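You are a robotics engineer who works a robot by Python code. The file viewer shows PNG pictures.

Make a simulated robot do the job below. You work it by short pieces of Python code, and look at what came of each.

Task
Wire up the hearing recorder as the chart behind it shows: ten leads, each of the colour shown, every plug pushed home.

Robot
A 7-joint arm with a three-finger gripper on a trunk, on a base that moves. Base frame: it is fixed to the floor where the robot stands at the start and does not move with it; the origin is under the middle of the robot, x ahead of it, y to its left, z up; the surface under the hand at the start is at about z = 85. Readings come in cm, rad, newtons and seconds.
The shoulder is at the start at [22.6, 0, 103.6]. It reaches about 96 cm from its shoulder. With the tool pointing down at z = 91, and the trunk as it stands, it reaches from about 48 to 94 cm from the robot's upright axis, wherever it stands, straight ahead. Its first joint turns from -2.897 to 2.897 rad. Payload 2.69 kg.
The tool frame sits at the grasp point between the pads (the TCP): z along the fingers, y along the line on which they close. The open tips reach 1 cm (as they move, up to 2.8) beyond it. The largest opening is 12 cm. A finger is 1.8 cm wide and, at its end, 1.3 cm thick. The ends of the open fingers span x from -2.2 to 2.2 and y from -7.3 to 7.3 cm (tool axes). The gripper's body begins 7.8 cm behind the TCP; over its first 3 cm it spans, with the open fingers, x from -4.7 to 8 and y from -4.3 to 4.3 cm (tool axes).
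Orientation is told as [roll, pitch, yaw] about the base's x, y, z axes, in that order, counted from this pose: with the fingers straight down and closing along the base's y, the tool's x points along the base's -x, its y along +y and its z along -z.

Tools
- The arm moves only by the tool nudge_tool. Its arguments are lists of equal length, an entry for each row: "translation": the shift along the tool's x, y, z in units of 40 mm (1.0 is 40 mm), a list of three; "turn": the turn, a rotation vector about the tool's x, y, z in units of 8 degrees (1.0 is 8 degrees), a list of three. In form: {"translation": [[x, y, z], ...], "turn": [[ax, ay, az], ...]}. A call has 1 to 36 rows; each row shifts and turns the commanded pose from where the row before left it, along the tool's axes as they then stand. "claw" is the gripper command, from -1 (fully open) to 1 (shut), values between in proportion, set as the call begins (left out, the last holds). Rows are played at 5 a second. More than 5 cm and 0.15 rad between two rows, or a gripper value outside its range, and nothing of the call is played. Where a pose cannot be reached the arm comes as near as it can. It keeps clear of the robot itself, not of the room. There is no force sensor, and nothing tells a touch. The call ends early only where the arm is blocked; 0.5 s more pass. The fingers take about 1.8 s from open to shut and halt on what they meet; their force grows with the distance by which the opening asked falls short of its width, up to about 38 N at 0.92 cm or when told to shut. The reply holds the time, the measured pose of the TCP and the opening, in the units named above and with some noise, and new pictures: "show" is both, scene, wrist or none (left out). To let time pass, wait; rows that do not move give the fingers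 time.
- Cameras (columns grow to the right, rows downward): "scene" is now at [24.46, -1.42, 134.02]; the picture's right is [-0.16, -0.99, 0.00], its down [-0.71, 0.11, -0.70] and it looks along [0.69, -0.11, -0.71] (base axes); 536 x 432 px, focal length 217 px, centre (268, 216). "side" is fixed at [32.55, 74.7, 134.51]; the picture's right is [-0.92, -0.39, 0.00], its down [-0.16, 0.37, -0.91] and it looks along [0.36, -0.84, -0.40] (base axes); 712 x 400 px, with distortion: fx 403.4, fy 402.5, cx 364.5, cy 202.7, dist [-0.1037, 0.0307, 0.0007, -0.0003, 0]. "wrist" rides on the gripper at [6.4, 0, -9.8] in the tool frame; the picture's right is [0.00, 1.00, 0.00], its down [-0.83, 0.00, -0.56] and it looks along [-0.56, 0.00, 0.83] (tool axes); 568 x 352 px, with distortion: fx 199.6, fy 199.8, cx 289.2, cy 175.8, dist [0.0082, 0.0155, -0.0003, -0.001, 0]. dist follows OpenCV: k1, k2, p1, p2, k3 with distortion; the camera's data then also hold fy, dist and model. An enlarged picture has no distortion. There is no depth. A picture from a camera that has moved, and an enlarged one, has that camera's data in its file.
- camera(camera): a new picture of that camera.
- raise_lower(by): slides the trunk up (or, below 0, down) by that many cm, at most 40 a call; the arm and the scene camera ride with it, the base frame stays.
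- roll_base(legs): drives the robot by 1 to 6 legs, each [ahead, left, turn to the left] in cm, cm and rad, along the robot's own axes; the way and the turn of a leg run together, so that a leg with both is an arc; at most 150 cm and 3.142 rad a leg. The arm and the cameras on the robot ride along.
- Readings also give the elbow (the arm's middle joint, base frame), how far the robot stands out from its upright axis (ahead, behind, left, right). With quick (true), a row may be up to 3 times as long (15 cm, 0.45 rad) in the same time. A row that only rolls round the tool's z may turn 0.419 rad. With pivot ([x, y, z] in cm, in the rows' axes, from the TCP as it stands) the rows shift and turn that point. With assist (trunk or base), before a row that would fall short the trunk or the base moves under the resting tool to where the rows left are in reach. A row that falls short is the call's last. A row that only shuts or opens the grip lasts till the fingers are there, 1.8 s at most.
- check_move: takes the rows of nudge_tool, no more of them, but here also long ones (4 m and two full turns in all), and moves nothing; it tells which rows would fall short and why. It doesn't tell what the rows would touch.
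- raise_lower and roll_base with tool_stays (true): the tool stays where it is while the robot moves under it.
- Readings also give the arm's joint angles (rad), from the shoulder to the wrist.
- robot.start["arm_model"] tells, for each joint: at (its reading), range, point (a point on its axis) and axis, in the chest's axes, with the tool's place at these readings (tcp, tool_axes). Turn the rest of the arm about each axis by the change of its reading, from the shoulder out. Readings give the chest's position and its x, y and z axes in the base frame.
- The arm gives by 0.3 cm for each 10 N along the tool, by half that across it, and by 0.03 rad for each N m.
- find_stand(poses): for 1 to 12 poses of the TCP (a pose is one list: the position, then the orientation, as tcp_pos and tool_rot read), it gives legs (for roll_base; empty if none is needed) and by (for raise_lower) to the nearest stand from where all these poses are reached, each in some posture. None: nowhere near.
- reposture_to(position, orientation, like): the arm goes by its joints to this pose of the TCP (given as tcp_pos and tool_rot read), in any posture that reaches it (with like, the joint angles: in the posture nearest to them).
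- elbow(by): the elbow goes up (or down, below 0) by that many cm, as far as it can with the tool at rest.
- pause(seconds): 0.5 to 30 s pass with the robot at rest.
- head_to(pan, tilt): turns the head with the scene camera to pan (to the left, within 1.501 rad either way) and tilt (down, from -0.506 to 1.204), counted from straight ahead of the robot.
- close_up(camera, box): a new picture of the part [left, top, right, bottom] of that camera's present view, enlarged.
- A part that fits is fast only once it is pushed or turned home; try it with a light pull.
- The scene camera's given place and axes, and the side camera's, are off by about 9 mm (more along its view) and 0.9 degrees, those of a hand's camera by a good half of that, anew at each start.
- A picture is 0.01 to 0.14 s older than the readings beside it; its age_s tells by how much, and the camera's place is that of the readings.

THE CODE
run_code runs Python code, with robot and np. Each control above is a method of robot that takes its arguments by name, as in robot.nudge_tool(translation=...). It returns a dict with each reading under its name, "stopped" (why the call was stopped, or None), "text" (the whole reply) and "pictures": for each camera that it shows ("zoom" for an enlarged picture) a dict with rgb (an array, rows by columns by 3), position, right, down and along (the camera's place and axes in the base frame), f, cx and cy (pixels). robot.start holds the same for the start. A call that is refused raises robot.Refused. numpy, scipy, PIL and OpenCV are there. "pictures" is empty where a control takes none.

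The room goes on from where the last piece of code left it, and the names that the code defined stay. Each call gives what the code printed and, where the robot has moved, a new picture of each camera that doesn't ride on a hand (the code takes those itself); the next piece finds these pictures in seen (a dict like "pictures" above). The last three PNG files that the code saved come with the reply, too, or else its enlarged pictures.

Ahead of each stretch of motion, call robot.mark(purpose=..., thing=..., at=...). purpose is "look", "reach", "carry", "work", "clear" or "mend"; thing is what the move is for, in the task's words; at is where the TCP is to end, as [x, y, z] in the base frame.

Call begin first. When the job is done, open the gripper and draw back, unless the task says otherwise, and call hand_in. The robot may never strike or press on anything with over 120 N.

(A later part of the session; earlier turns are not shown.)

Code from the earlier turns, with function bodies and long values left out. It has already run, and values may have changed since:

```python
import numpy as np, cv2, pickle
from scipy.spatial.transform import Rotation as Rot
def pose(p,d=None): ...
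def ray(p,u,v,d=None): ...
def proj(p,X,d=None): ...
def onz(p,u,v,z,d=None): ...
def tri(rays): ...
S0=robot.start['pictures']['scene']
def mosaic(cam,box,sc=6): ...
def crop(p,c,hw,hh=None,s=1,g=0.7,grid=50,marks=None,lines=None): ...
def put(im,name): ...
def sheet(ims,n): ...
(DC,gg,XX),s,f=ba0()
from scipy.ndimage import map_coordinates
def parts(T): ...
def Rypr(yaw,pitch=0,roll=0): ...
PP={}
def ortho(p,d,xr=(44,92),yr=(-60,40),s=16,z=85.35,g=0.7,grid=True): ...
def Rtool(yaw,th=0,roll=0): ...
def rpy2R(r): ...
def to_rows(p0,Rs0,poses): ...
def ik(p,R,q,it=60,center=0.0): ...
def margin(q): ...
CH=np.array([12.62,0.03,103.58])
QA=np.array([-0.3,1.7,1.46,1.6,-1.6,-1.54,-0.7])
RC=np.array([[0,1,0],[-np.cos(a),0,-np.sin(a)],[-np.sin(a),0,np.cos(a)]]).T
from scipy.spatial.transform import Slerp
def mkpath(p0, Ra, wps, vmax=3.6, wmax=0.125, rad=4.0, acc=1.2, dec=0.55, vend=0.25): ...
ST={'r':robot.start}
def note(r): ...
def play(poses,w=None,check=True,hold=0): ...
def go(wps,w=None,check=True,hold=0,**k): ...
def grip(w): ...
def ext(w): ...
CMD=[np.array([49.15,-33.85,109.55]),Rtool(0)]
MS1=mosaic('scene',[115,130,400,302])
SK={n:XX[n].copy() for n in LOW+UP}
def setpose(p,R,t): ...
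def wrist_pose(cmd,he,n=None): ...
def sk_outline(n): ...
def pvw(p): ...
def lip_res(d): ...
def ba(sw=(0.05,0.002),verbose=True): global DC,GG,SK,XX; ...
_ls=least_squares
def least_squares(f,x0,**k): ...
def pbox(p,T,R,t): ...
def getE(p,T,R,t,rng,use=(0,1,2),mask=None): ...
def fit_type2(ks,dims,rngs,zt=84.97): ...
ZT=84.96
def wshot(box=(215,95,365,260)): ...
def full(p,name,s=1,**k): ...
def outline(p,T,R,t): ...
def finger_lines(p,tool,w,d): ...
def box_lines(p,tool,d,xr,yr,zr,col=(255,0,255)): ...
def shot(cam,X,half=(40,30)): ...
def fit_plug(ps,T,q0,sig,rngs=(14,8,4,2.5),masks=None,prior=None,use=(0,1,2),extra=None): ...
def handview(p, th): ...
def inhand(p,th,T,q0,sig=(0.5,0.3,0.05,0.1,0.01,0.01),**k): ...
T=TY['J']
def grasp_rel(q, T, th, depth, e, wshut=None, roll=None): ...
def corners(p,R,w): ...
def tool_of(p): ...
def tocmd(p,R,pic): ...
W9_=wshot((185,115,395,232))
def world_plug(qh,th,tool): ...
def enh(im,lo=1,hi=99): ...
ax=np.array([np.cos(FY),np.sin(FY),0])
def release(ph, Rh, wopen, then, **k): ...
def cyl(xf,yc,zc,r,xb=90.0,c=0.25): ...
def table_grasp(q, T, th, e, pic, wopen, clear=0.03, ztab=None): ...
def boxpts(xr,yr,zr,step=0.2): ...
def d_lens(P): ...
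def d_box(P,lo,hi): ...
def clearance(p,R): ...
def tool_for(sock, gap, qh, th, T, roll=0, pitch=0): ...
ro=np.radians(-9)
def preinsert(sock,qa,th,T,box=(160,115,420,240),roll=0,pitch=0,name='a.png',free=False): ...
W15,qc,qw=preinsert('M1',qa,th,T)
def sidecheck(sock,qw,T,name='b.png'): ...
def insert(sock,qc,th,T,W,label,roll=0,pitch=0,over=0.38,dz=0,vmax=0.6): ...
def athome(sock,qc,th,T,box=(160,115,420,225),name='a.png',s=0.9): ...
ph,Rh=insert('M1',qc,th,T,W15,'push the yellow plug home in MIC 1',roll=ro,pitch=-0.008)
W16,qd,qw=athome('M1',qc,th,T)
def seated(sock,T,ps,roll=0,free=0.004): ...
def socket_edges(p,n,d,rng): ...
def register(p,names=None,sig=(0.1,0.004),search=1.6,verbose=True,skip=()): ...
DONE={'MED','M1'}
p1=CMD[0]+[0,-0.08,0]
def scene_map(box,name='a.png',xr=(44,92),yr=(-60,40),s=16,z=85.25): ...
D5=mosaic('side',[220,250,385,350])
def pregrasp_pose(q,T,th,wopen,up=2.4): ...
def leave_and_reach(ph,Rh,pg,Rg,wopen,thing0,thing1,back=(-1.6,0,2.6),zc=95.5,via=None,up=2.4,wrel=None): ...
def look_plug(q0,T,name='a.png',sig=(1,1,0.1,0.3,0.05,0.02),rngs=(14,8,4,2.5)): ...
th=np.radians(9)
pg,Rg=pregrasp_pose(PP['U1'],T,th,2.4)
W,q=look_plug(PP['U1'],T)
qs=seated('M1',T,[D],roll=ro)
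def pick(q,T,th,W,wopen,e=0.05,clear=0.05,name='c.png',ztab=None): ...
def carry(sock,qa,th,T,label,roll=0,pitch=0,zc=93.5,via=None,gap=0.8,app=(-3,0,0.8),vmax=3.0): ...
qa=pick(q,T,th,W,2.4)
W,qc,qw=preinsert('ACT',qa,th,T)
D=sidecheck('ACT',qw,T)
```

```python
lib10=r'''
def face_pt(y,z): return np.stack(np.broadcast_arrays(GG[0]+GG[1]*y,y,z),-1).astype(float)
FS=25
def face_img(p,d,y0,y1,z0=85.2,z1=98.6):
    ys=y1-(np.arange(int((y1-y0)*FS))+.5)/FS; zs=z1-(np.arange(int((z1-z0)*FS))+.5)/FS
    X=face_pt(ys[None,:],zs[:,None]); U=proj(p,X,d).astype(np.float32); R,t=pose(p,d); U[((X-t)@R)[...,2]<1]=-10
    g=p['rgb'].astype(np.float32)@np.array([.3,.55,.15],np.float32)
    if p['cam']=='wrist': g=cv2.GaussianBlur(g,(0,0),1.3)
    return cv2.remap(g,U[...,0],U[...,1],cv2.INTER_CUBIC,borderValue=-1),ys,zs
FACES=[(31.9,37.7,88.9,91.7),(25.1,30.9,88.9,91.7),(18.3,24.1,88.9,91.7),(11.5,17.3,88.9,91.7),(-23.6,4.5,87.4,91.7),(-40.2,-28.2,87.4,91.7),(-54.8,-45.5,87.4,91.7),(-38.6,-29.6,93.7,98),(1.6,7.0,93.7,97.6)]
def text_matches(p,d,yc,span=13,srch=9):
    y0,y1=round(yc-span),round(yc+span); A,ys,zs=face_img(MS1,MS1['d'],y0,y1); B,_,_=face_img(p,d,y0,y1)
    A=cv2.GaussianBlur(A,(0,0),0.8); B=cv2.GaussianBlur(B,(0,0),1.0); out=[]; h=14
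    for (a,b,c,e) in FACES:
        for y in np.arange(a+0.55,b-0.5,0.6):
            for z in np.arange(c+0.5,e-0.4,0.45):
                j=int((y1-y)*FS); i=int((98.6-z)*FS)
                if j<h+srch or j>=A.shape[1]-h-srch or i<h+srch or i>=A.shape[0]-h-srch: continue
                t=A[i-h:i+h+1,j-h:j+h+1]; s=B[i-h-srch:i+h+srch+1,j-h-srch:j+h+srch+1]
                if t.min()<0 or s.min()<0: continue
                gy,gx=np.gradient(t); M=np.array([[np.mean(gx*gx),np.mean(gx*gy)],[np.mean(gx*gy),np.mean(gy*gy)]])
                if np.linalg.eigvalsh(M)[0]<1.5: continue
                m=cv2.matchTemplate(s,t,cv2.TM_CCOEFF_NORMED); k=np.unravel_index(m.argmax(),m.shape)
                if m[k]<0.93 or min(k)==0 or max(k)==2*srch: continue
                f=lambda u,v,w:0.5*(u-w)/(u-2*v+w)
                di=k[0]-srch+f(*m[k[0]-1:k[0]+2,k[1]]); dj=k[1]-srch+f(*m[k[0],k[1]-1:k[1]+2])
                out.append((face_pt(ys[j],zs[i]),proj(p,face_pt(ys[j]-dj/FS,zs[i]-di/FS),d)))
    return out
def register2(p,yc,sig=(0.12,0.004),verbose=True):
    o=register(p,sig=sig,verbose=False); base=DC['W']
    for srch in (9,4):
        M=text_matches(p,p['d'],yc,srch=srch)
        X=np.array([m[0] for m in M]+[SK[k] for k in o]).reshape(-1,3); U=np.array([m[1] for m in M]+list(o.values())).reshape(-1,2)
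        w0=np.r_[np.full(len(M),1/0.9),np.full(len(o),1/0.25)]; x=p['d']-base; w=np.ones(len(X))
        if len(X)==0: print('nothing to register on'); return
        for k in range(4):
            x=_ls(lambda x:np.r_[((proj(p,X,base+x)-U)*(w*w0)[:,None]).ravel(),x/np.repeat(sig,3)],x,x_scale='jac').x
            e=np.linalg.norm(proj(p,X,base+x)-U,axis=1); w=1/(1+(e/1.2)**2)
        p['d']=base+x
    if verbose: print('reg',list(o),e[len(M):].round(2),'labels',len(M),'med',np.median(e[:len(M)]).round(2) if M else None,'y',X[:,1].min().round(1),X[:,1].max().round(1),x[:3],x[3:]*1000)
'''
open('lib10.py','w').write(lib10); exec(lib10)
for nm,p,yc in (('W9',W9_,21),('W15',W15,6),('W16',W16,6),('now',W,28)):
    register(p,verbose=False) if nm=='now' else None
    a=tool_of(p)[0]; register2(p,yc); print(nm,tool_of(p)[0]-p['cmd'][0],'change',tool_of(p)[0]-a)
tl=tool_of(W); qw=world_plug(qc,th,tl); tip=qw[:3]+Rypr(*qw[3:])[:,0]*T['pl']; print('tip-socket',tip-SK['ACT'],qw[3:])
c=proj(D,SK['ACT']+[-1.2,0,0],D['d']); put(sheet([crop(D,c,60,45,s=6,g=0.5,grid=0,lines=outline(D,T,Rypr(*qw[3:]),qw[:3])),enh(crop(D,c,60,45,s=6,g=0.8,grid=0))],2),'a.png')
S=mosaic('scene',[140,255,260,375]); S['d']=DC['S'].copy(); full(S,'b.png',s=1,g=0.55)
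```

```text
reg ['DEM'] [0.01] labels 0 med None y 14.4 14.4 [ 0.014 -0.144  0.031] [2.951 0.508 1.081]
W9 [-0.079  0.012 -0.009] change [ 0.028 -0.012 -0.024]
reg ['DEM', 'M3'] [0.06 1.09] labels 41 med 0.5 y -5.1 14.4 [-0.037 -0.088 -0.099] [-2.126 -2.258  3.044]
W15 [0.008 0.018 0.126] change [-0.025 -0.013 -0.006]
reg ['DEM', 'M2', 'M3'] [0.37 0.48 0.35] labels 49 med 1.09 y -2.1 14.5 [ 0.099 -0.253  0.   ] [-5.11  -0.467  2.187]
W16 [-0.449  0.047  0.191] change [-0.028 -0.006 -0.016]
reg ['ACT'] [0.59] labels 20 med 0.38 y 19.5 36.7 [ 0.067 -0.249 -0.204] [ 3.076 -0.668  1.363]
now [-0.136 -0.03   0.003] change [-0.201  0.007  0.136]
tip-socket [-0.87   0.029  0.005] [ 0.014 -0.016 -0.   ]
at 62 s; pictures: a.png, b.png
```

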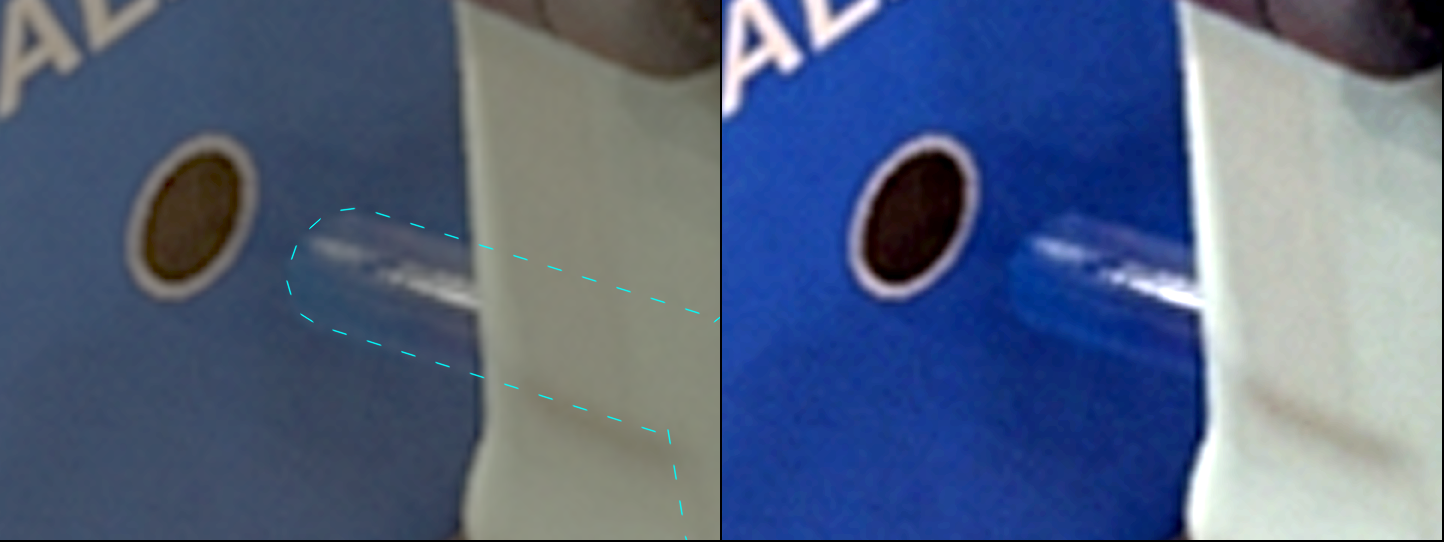

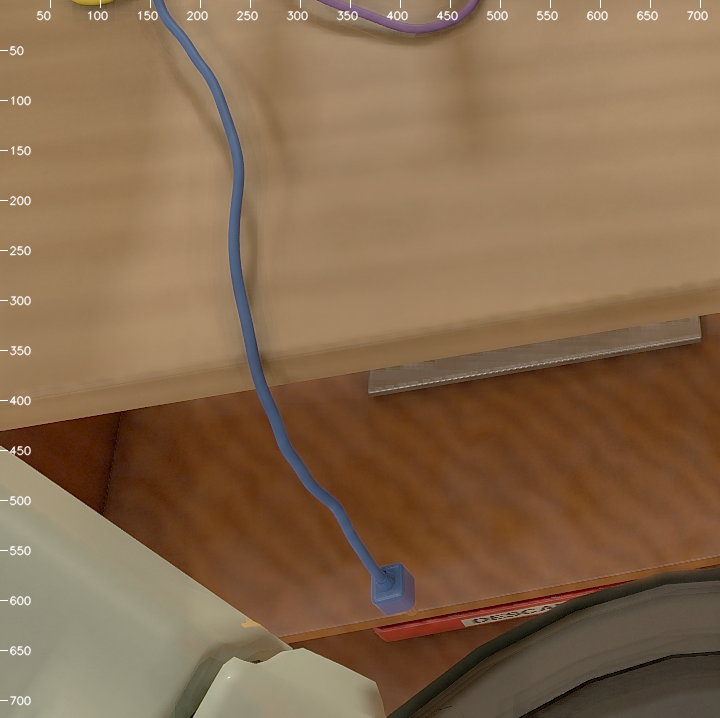

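```python
def preinsert(sock,qa,th,T,box=(160,115,420,275),name='a.png',free=False,s=0.7):
    W=wshot(box); register2(W,SK[sock][1])
    qc,inf,hv=inhand(W,th,T,qa,sig=(0.5,0.3,0.04,0.1,0.008,0.01) if not free else (0.5,0.3,0.3,0.2,0.2,0.02)); print('in hand',qc,'shift',qc-qa,inf,'e',round(float(qc[0]-(ext(T['W'])*np.sin(th)+2.2*np.cos(th))),3))
    tl=tool_of(W); print('tool-cmd',tl[0]-CMD[0],Rot.from_matrix(tl[1]@CMD[1].T).as_rotvec()*1000)
    qw=world_plug(qc,th,tl); tip=qw[:3]+Rypr(*qw[3:])[:,0]*T['pl']; print('tip-socket',tip-SK[sock],'ypr',qw[3:])
    full(W,name,s=s,lines=outline(W,T,Rypr(*qw[3:]),qw[:3]),g=0.6,marks=[proj(W,SK[n],W['d']) for n in SK],grid=0)
    return W,qc,qw
def athome(sock,qc,th,T,box=(160,120,420,230),name='a.png',s=0.6):
    DONE.add(sock); W=wshot(box); register2(W,SK[sock][1],sig=(0.2,0.006))
    qd,inf,hv=inhand(W,th,T,qc,sig=(0.5,0.3,0.02,0.1,0.005,0.01),use=(0,2)); print('shift in hand',qd-qc,inf)
    tl=tool_of(W); print('tool-cmd',tl[0]-CMD[0],Rot.from_matrix(tl[1]@CMD[1].T).as_rotvec()*1000)
    qw=world_plug(qd,th,tl); cl={k:v for k,v in clearance(*tl).items() if v}; print('face-socket',qw[:3]-SK[sock],qw[3:],cl)
    seated(sock,T,[W],roll=qw[5])
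    full(W,name,s=s,lines=outline(W,T,Rypr(*qw[3:]),qw[:3]),g=0.6,marks=[proj(W,SK[n],W['d']) for n in SK],grid=0); return W,qd,qw
ph,Rh=insert('ACT',qc,th,T,W,'push the blue plug home in ACTOR',pitch=-0.01,over=0.42)
Wh,qd,qw=athome('ACT',qc,th,T)
```

```text
t 63.8 tcp [85.52 28.   90.77] err [-0.466 -0.027  0.299] rot err [0.001 0.01  0.004] w 1.5 q [-0.94  1.68  1.46  0.99 -1.59 -1.58 -0.06] 
tool by camera - cmd [-0.315 -0.127  0.208] [0.051 6.529 7.977]
reg ['TES'] [0.37] labels 43 med 0.22 y 20.1 36.1 [ 0.098 -0.253 -0.076] [-0.935 -0.513  1.272]
shift in hand [-0.002  0.005 -0.     0.004 -0.    -0.001] (254, 0.53)
tool-cmd [-0.546 -0.037  0.103] [0.526 5.594 6.69 ]
face-socket [-0.004  0.001  0.018] [ 0.01  -0.005 -0.002] {}
ACT gap -0.004 [ 0.004 -0.01   0.003  0.    -0.    -0.001] (256, 0.49)
at 65 s; pictures: scene, side, a.png
```

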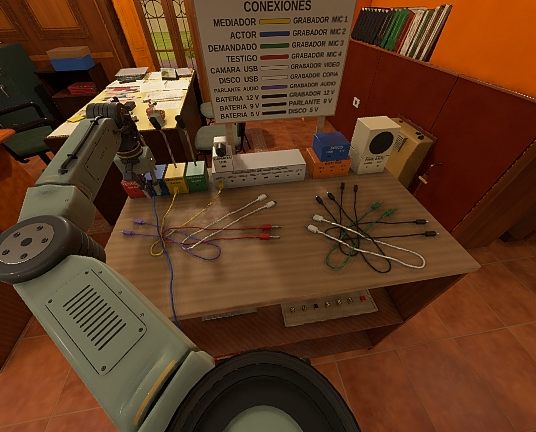

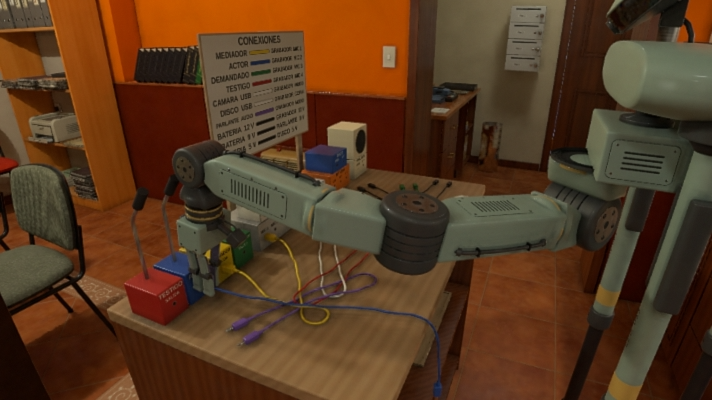

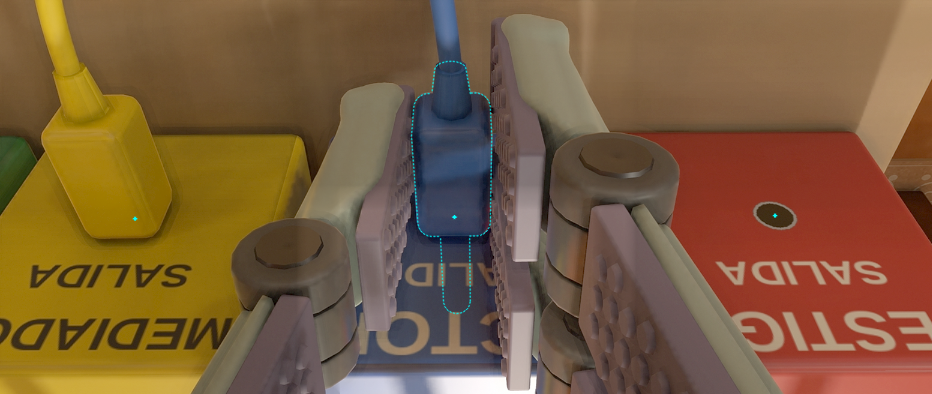

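```python
Sb=mosaic('scene',[135,235,225,335]); Sb['d']=DC['S'].copy(); Db=mosaic('side',[335,290,460,400]); Db['d']=DC['D'].copy()
def bluemask(p): 
    a=cv2.GaussianBlur(p['rgb'].astype(np.float32),(0,0),1.2); return (a[...,2]-a[...,0])/(a.sum(2)+10)
def trace(ps,fn,xs,y0,yr=4,z=(85.1,88.5)):
    Ms=[cv2.GaussianBlur(np.clip(fn(p),0,0.1),(0,0),2.5) for p in ps]; out=[]
    for x in xs:
        Y,Z=np.meshgrid(np.arange(y0-yr,y0+yr,0.04),np.arange(*z,0.04)); X=np.stack([np.full_like(Y,x),Y,Z],-1); s=1
        for p,M in zip(ps,Ms):
            U=proj(p,X,p['d']); s=s*map_coordinates(M,[U[...,1],U[...,0]],order=1)
        k=np.unravel_index(s.argmax(),s.shape); out.append(X[k]); y0=X[k][1]
    return np.array(out)
TR=trace([Sb,Db],bluemask,np.arange(62,45,-1.),20); print(TR)
full(Sb,'a.png',marks=proj(Sb,TR,Sb['d'])); full(Db,'b.png',marks=proj(Db,TR,Db['d']))
for p,yaw,t in (([49,18,87.8],0,0),([48,18,87.8],0,0),([50,21,100],0,15),([56,26,113],0,35),([56,26,113],0,50),([58,26,115],-0.3,45),([55,16,98],-0.5,20),([57,6,90],-0.7,0)):
    q_,e,P=ik(np.array(p)-CH,Rtool(yaw,np.radians(t)),QA,center=0.3,it=80); print(p,yaw,t,round(e,4),q_.round(2),margin(q_).min().round(2),(P[3]+CH).round(0),(P[5]+CH).round(0))
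```

```text
[[62.   21.28 86.26]
 [61.   20.8  86.22]
 [60.   20.28 86.14]
 [59.   19.84 86.1 ]
 [58.   19.52 86.1 ]
 [57.   19.2  86.06]
 [56.   18.88 86.06]
 [55.   18.6  86.1 ]
 [54.   18.52 86.1 ]
 [53.   18.52 86.14]
 [52.   18.48 86.18]
 [51.   18.32 86.22]
 [50.   18.04 86.22]
 [49.   17.76 86.22]
 [48.   17.52 86.22]
 [47.   17.32 86.06]
 [46.   17.08 85.7 ]]
[49, 18, 87.8] 0 0 0.0 [-1.83  1.76  1.38  2.39 -1.83 -1.56 -0.58] 0.17 [ 17.  35. 111.] [ 49.  18. 111.]
[48, 18, 87.8] 0 0 0.0 [-1.86  1.75  1.38  2.42 -1.84 -1.56 -0.58] 0.15 [ 16.  35. 111.] [ 48.  18. 111.]
[50, 21, 100] 0 15 0.0 [-1.97  1.75  1.02  2.31 -1.97 -1.6  -0.45] 0.25 [ 12.  34. 112.] [ 44.  21. 123.]
[56, 26, 113] 0 35 0.0 [-1.89  1.73  0.81  2.05 -1.91 -1.56 -0.32] 0.44 [ 14.  34. 112.] [ 42.  26. 132.]
[56, 26, 113] 0 50 0.0 [-1.93  1.52  0.75  2.2  -1.77 -1.42 -0.34] 0.36 [ 12.  35. 104.] [ 38.  26. 128.]
[58, 26, 115] -0.3 45 0.0 [-1.82  1.6   0.77  1.96 -1.97 -1.5   0.  ] 0.51 [ 16.  35. 107.] [ 42.  31. 132.]
[55, 16, 98] -0.5 20 0.0 [-1.81  1.67  1.09  2.29 -1.95 -1.51 -0.06] 0.28 [ 17.  35. 109.] [ 48.  20. 120.]
[57, 6, 90] -0.7 0 0.0 [-1.35  1.78  1.36  2.29 -1.87 -1.59 -0.26] 0.28 [ 34.  33. 112.] [ 57.   6. 114.]
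at 65 s; pictures: a.png, b.png
```

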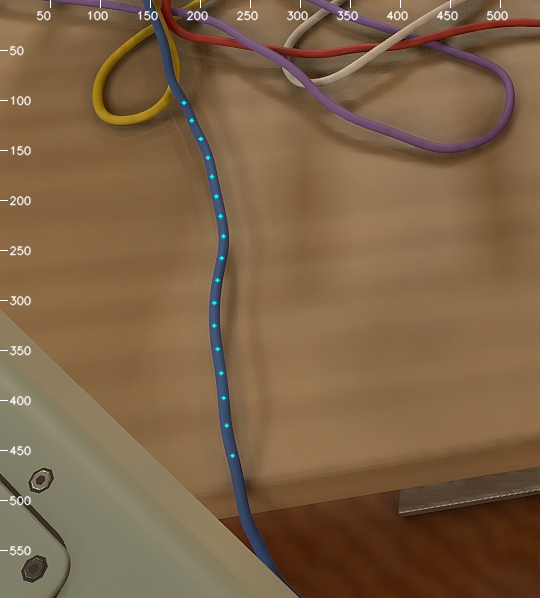

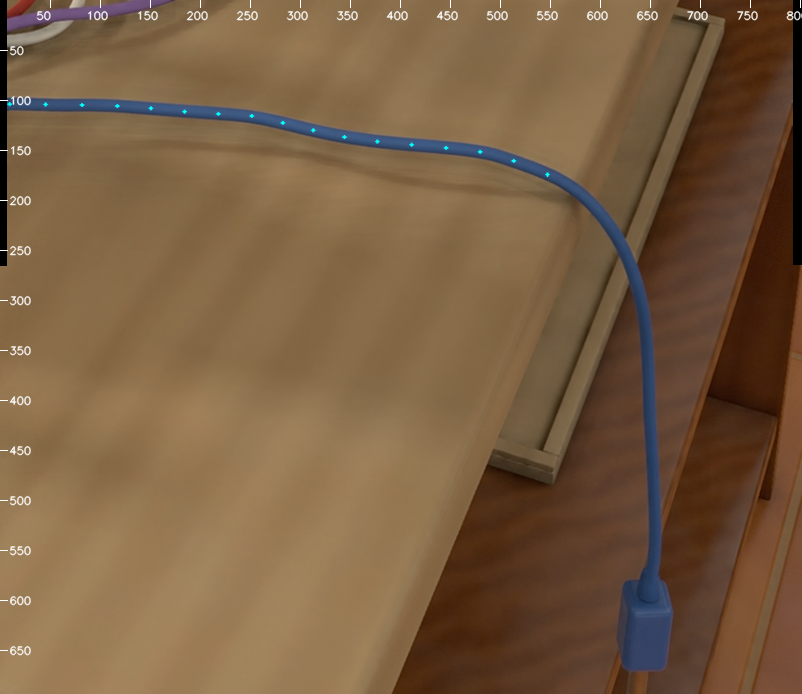

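```python
pg=np.array([48.2,17.56,88.15]); Rg=Rtool(0.25,0)
def leave_and_reach(ph,Rh,pg,Rg,wopen,thing0,thing1,back=(-1.6,0,2.6),zc=95.5,via=None,up=2.4,wrel=None,purpose='reach',rel=True):
    p0=ph-ax*0.04 if rel else ph; rows=[(p0,Rh)]*3
    pc=ph+np.array(back); d=pg-pc; d[2]=0; L=np.linalg.norm(d); u=d/L
    mid=Slerp([0,1],Rot.from_matrix([Rh,Rg])); a=min(4,L*0.3); b=min(2.5,L*0.2)
    w1=pc+u*a+[-1.2,0,0]; w1[2]=max(zc,pc[2]+0.5); w2=pg-u*b; w2[2]=min(max(zc,pg[2]+up+2),pg[2]+up+4)
    wps=[(pc,Rh),(w1,mid(0.12).as_matrix())]+[(np.array(v[0],float),mid(v[1]).as_matrix()) for v in (via or [])]+[(w2,mid(0.95).as_matrix()),(pg+[0,0,up],Rg)]
    path=mkpath(p0,Rh,wps,vmax=3.4,rad=3,acc=0.7,dec=0.5)
    al=path[::2]+[path[-1]]; tr,tu=to_rows(CMD[0],CMD[1],al[:36]); c=robot.check_move(translation=tr,turn=tu)
    if 'every row' not in c['text']: raise RuntimeError(c['text'])
    k=next(i for i,(p,R) in enumerate(path) if p[2]>ph[2]+back[2]*0.75)+1
    robot.mark(purpose='clear',thing=thing0,at=path[k-1][0].tolist()); play(rows+path[:k],w=wrel or wopen,check=False)
    robot.mark(purpose=purpose,thing=thing1,at=pg.tolist()); return play(path[k:],w=wopen)
r=leave_and_reach(ph,Rh,pg,Rg,2.4,'blue plug in ACTOR','blue cord, to haul its hanging plug up',purpose='mend',up=2.6)
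W=wshot((240,90,335,215)); full(W,'a.png',marks=[u for u in proj(W,TR,W['d'])],g=0.6)
Db=mosaic('side',[345,290,460,400]); Db['d']=DC['D'].copy(); full(Db,'b.png',marks=proj(Db,TR,Db['d']))
```

```text
t 66.3 tcp [83.03 27.88 93.37] err [-0.031  0.09   0.014] rot err [ 0.    -0.002  0.003] w 2.39 q [-1.03  1.72  1.44  1.13 -1.63 -1.6  -0.12] 
t 69.7 tcp [48.34 17.67 90.77] err [0.14 0.11 0.02] rot err [ 0.001  0.004 -0.   ] w 2.39 q [-1.81  1.69  1.26  2.39 -1.88 -1.69 -0.87] 
tool by camera - cmd [0.196 0.029 0.012] [2.775 3.581 6.191]
at 70 s; pictures: scene, side, a.png, b.png
```

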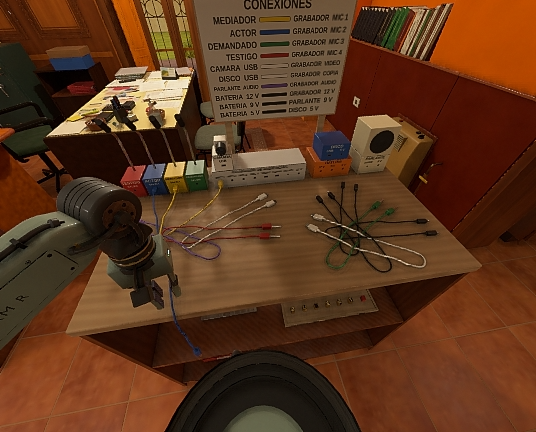

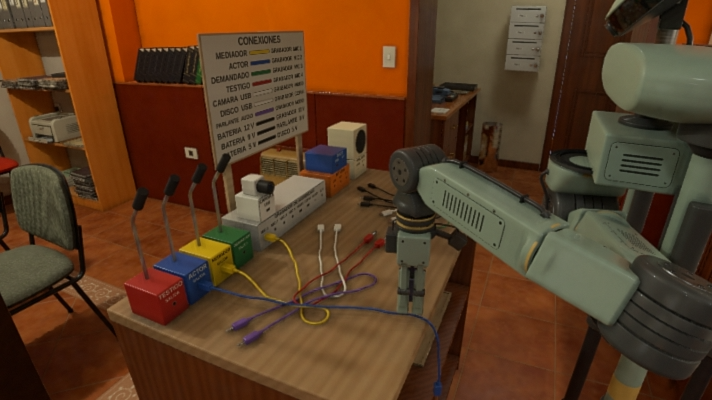

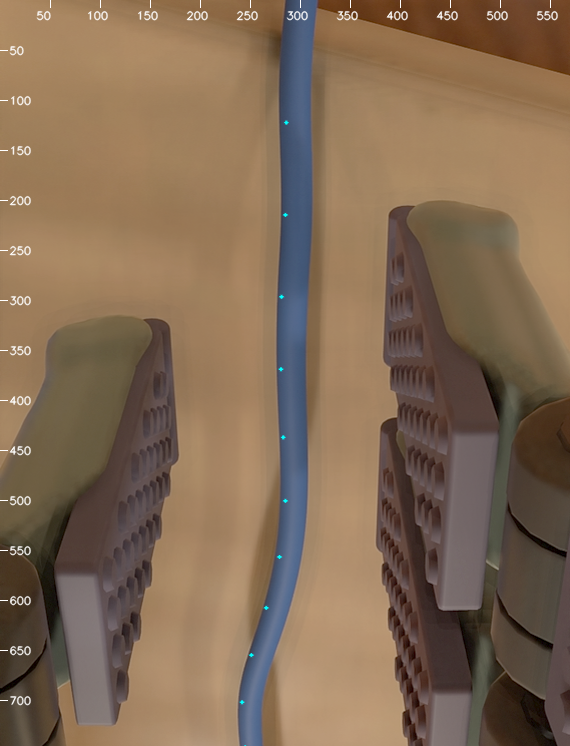

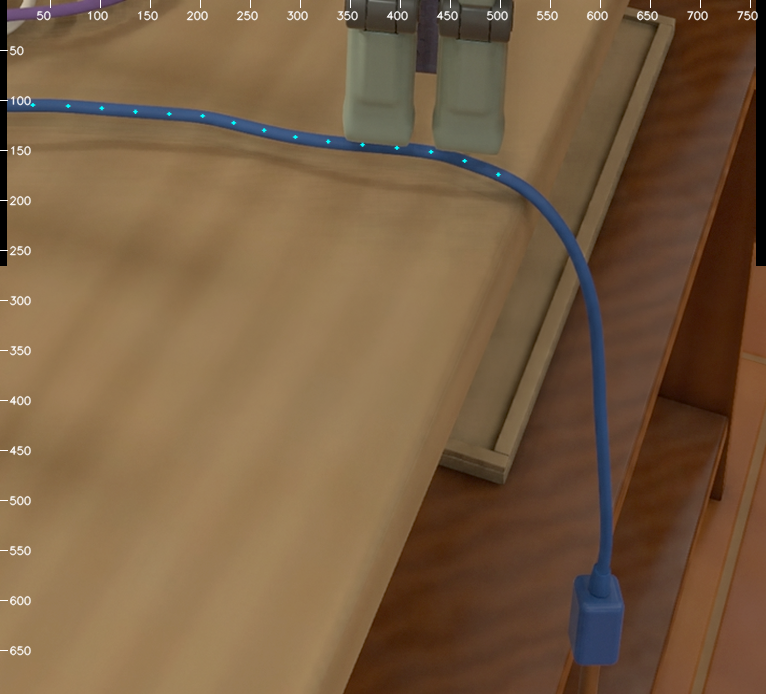

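```python
print(tri([ray(S0 if False else seen['scene'],198.5,352,DC['S']),ray(Db,596,618,Db['d'])]))
r=go([(pg+[-0.1,0,0.05],Rg)],vmax=1.2,dec=0.35,vend=0.15); r=grip(0.0)
def tipw(c,yaw,t):
    R=Rtool(yaw,np.radians(t)); return (np.array(c,float)-R[:,2]*2.0,R)
robot.mark(purpose='mend',thing='blue cord, to haul its hanging plug up',at=[57,8,89])
if r['width']>0.15:
    r=go([tipw([50.3,18.8,90.5],0.22,6),tipw([53,22,99],0.15,22),tipw([57.5,26,108.5],0.0,38)],vmax=1.8,rad=3,acc=0.4,dec=0.3)
    Db=mosaic('side',[300,170,470,380],sc=3); Db['d']=DC['D'].copy(); full(Db,'a.png',s=1.3)
```

```text
(array([41.886, 15.689, 67.645]), [0.04, 0.04])
t 70.9 tcp [48.09 17.59 88.23] err [-0.01  0.03  0.03] rot err [ 0.001  0.004 -0.   ] w 2.39 q [-1.82  1.68  1.33  2.41 -1.83 -1.66 -0.87] 
t 72.1 tcp [48.09 17.59 88.23] err [-0.01  0.03  0.03] rot err [ 0.001  0.004 -0.   ] w 0.19 q [-1.82  1.68  1.33  2.41 -1.83 -1.66 -0.87] 
t 76.6 tcp [ 56.34  26.08 110.26] err [0.071 0.08  0.184] rot err [0.002 0.003 0.001] w 0.19 q [-1.87  1.6   0.82  2.13 -1.8  -1.55 -0.35]
at 77 s; pictures: scene, side, a.png
```

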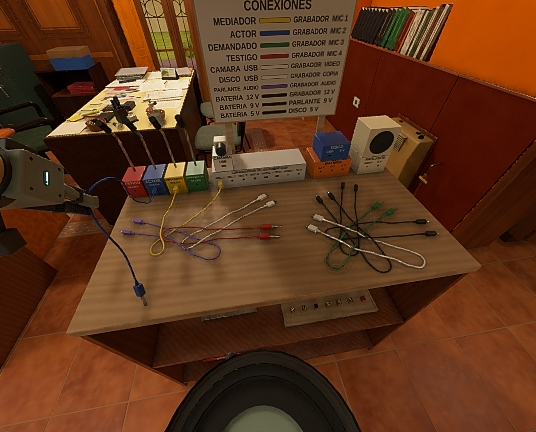

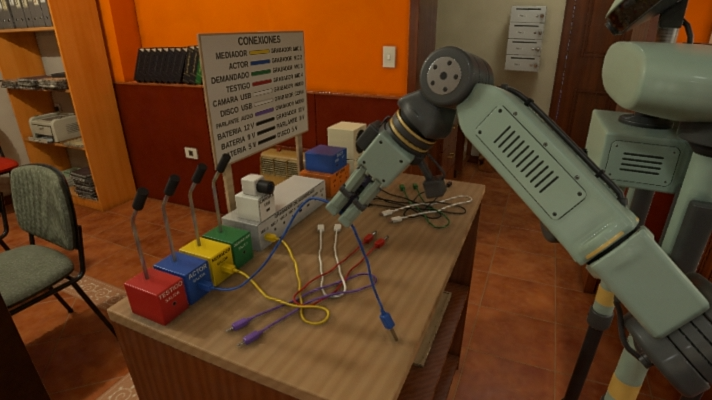

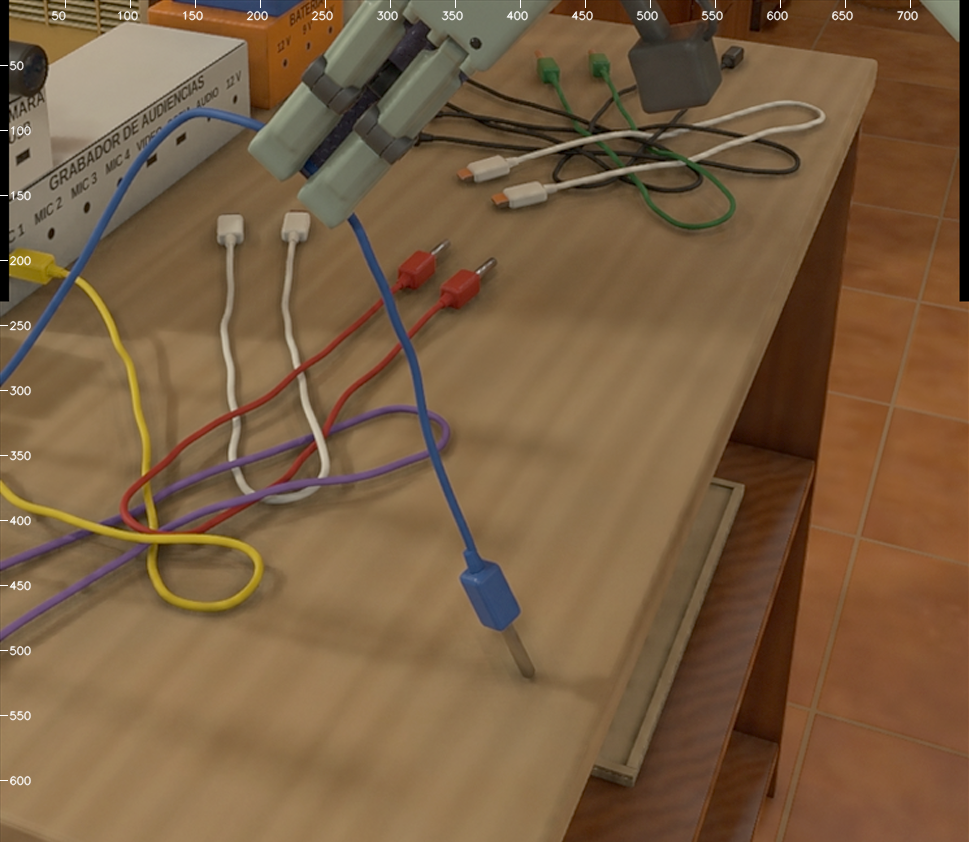

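```python
print(onz(Db,532/1.3,678/1.3,85.1,Db['d']))
r=go([tipw([59.5,26.5,111.5],-0.3,42),tipw([59.5,25.5,111.3],-0.7,42)],vmax=1.0,wmax=0.07,rad=1.5,acc=0.3,dec=0.2,hold=2)
Db=mosaic('side',[290,170,460,380],sc=3); Db['d']=DC['D'].copy(); full(Db,'a.png',s=1.0)
Sb=mosaic('scene',[70,170,220,330],sc=3); Sb['d']=DC['S'].copy(); full(Sb,'b.png',s=1.5)
```

```text
[48.316 23.894 85.1  ]
t 79.9 tcp [ 58.53  26.31 112.82] err [ 0.054 -0.052  0.034] rot err [0.001 0.002 0.001] w 0.19 q [-1.66  1.5   0.75  1.77 -2.05 -1.73  0.38]
at 83 s; pictures: scene, side, a.png, b.png
```

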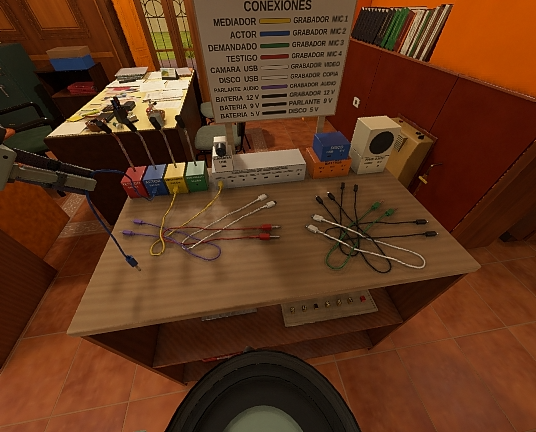

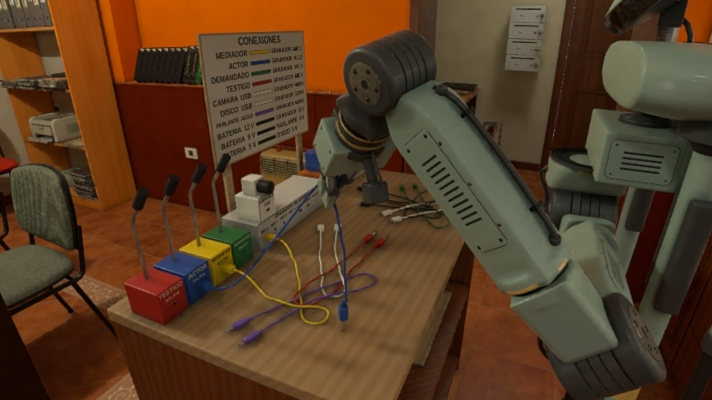

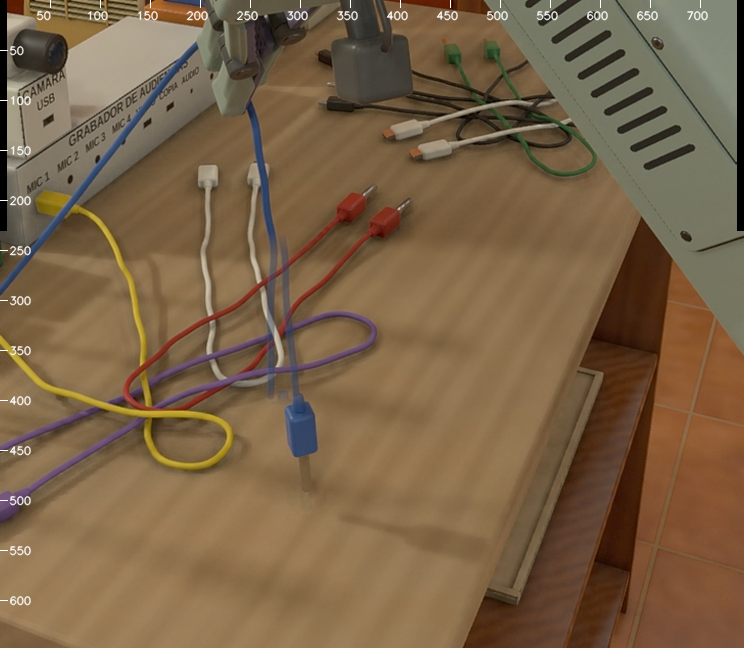

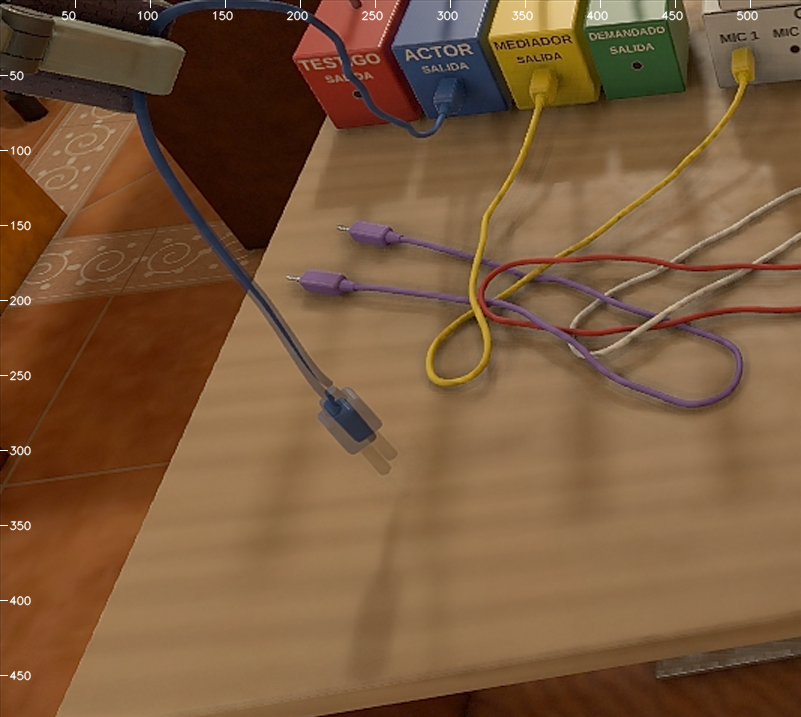

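```python
r=go([tipw([59.5,24,108],-0.7,38),tipw([59.5,15.5,99.5],-0.7,24),tipw([59,6.5,87.6],-0.7,8)],vmax=1.8,rad=4,acc=0.4,dec=0.3)
Db=mosaic('side',[280,200,440,380],sc=3); Db['d']=DC['D'].copy(); full(Db,'a.png',s=1.0)
Sb=mosaic('scene',[90,170,240,310],sc=3); Sb['d']=DC['S'].copy(); full(Sb,'b.png',s=1.5)
```

```text
t 92.5 tcp [58.82  6.69 89.56] err [ 0.033  0.011 -0.021] rot err [ 0.005 -0.001  0.002] w 0.19 q [-1.39  1.6   1.29  2.29 -1.75 -1.63 -0.22]
at 92 s; pictures: scene, side, a.png, b.png
```

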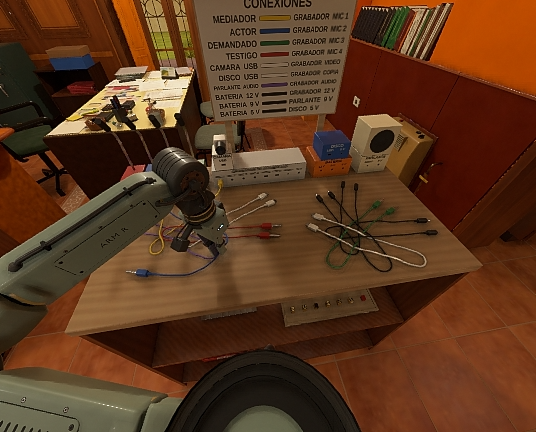

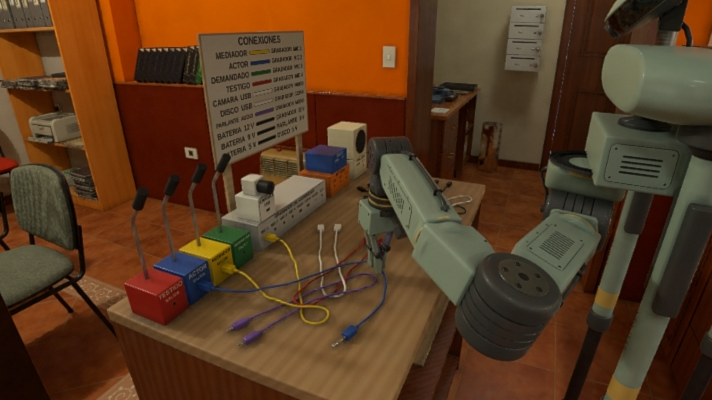

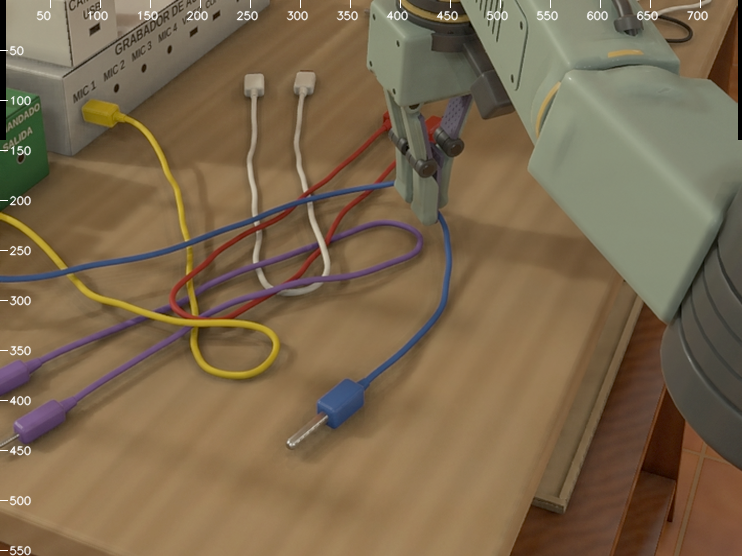

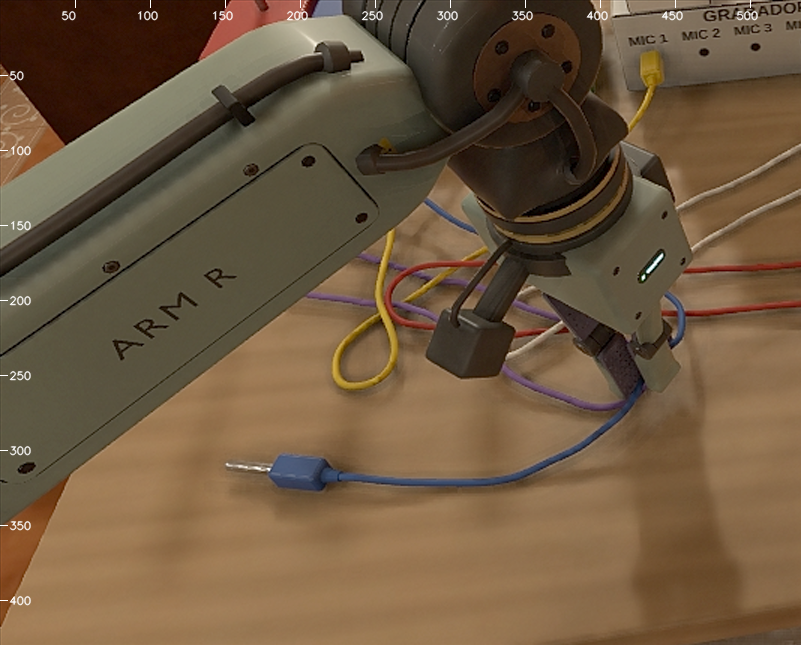

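```python
def locate(T,ps,picks,rngs=(6,4,3,2.5)):
    # picks: for each picture (tip, relief end) in its pixels
    if len(ps)>1:
        tip=tri([ray(p,*k[0],p['d']) for p,k in zip(ps,picks)])[0]; rl=tri([ray(p,*k[1],p['d']) for p,k in zip(ps,picks)])[0]
    else:
        tip,rl=[onz(ps[0],*k,ZT+T['H']/2,ps[0]['d']) for k in picks[0]]
    e=tip-rl; e/=np.linalg.norm(e); q0=np.r_[(tip-e*T['pl']+rl+e*(T['L']+T['rl']))/2,np.arctan2(e[1],e[0]),-np.arcsin(e[2]),0]
    q,inf=fit_plug(ps,T,q0,[1,1,0.5 if len(ps)>1 else 0.05,0.2,0.1,0.2],rngs=rngs); print(q0,q,inf); return q
q0=locate(T,[Db,Sb],[((288,446),(371,378)),((226/1.5,466/1.5),(341/1.5,477/1.5))],rngs=(4,3,2))
th=np.radians(12); q0[4:]=0; q0[2]=ZT+T['H']/2
pg,Rg=pregrasp_pose(q0,T,th,2.4)
r=leave_and_reach(CMD[0].copy(),CMD[1].copy(),pg,Rg,2.4,'blue cord','blue lead, second plug',back=(0,0,3.2),up=3.2,rel=False,zc=95)
W=wshot((215,70,360,225)); full(W,'a.png',lines=outline(W,T,Rypr(*q0[3:]),q0[:3]),g=0.6,s=0.9)
```

```text
[56.73  27.059 85.784  1.28   0.035  0.   ] [56.885 27.173 85.725  1.284  0.003 -0.   ] (140, 0.18)
t 94.5 tcp [58.37  7.77 93.13] err [-0.006  0.186  0.11 ] rot err [ 0.002 -0.001 -0.   ] w 2.4 q [-1.41  1.63  1.21  2.27 -1.82 -1.67 -0.22] 
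t 99.1 tcp [56.2  24.53 91.35] err [ 0.101  0.019 -0.01 ] rot err [-0.003  0.006  0.001] w 2.4 q [-1.69  1.84  1.4   2.18 -1.7  -1.6  -1.8 ] 
tool by camera - cmd [0.263 0.027 0.15 ] [-0.484  4.818  5.772]
at 99 s; pictures: scene, side, a.png
```

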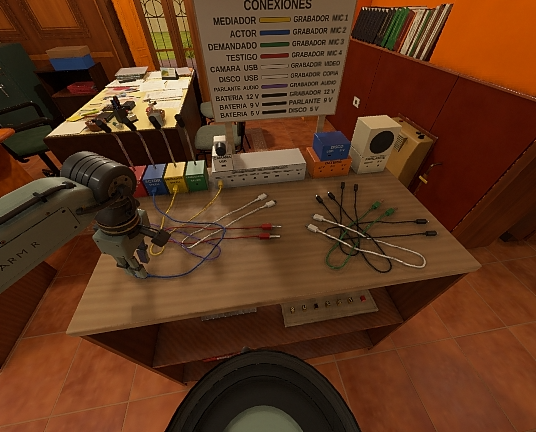

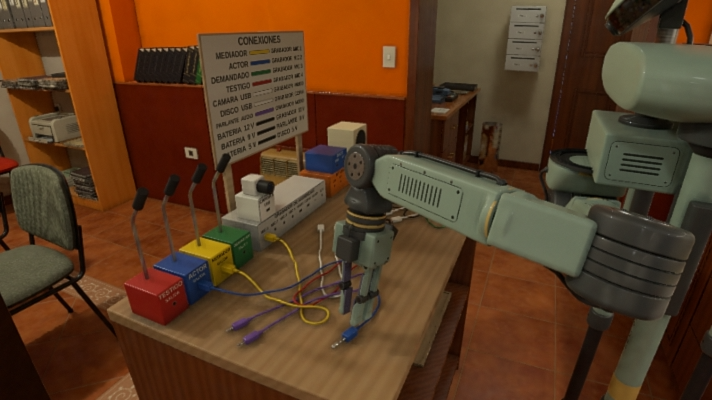

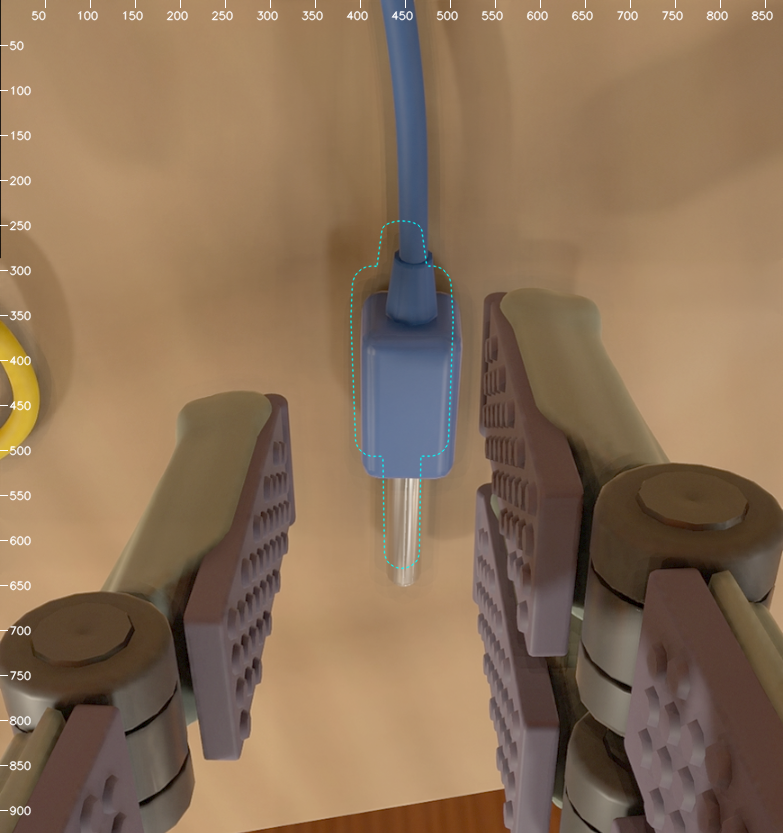

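```python
def fuse(W):
    # the hand's pose from the command and the two noisy readings
    r=ST['r']; p=CMD[0]+0.3*(np.array(r['tcp_pos'])-CMD[0])+0.3*(W['tool'][0]-CMD[0])
    w=0.35*Rot.from_matrix(rpy2R(r['tool_rot'])@CMD[1].T).as_rotvec()+0.35*(Rot.from_matrix(W['tool'][1]@CMD[1].T).as_rotvec()-[0,0,0.0045])
    R=Rot.from_rotvec(w).as_matrix()@CMD[1]; W.update(position=p+R@np.array([6.4,0,-9.8]),right=(R@RC)[:,0],down=(R@RC)[:,1],along=(R@RC)[:,2]); W['d']=DC['W'].copy()
def refit(W,q0,T,name='a.png',flat=True,rngs=(14,8,4,2.5)):
    q0=np.array(q0,float)
    if flat: q0[2]=ZT+T['H']/2; q0[4:]=0
    q,inf=fit_plug([W],T,q0,(1,1,0.03,0.3,0.01,0.01) if flat else (1,1,0.04,0.3,0.03,0.02),rngs=rngs); print('plug',q,'moved',q-q0,inf,'low',round(float((parts(T)[0]@Rypr(*q[3:]).T+q[:3])[:,2].min()),3))
    full(W,name,s=0.8,lines=outline(W,T,Rypr(*q[3:]),q[:3]),g=0.6,grid=100); return q
def look_plug(q0,T,**k):
    W=wshot((240,90,335,215)); fuse(W); return W,refit(W,q0,T,**k)
fuse(W)
q0=locate(T,[W],[((405/.9,585/.9),(413/.9,256/.9))],rngs=(14,8,4))
q=refit(W,q0,T,name='b.png')
qa=pick(q,T,th,W,2.4,e=0.06)
assert abs(ST['r']['width']-T['W'])<0.15
ro=np.radians(9); print(clearance(*tool_for('M2',-T['pl'],qa,th,T,roll=ro,pitch=-0.008)))
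r=carry('M2',qa,th,T,'blue lead to MIC 2',roll=ro,pitch=-0.008,via=[([63,17,95],0.45),([71,7,94],0.85)],zc=94)
W,qc,qw=preinsert('M2',qa,th,T)
```

```text
[56.771 27.604 85.696  1.264 -0.     0.   ] [56.773 27.54  85.686  1.26   0.011  0.002] (321, 0.09)
plug [56.774 27.541 85.694  1.259  0.001 -0.   ] moved [ 0.001  0.001 -0.002 -0.     0.001 -0.   ] (314, 0.06) low 84.961
depth 0.17
t 100.5 tcp [55.88 24.9  88.25] err [0.064 0.012 0.114] rot err [-0.001  0.002  0.003] w 2.4 q [-1.7   1.81  1.47  2.22 -1.62 -1.56 -1.79] 
t 101.5 tcp [55.88 24.9  88.25] err [0.064 0.012 0.114] rot err [-0.     0.003 -0.003] w 1.52 q [-1.71  1.8   1.47  2.22 -1.62 -1.56 -1.78] 
tool by camera - cmd [-0.008  0.12   0.19 ] [0.267 3.022 0.518]
in hand [ 2.825 -0.035 -2.475 -0.013 -0.    -0.001] vs plan [ 0.049 -0.035  0.006 -0.013 -0.    -0.001] (261, 0.23) e 0.109
{'body': {'lens': 0.46, 'cam': 1.97}, 'box': {'lens': 0.68, 'cam': 1.83}, 'ring': {}}
t 106.0 tcp [81.64  1.87 90.27] err [ 0.127 -0.034 -0.244] rot err [0.003 0.004 0.003] w 1.52 q [-0.79  1.82  1.57  1.62 -1.55 -1.54 -0.83] 
tool by camera - cmd [ 0.2    0.01  -0.047] [1.982 2.806 6.631]
reg ['DEM', 'M2', 'M4'] [0.29 0.03 0.74] labels 62 med 0.5 y -6.9 14.4 [ 0.041 -0.268 -0.114] [1.228 0.638 2.418]
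in hand [ 2.818 -0.026 -2.541 -0.009 -0.003 -0.001] shift [-0.007  0.009 -0.066  0.004 -0.003 -0.001] (349, 0.29) e 0.102
tool-cmd [-0.08   0.071 -0.163] [4.145 4.246 5.628]
tip-socket [-0.899  0.14  -0.239] ypr [ 0.012 -0.007  0.161]
at 106 s; pictures: scene, side, b.png, c.png, a.png
```

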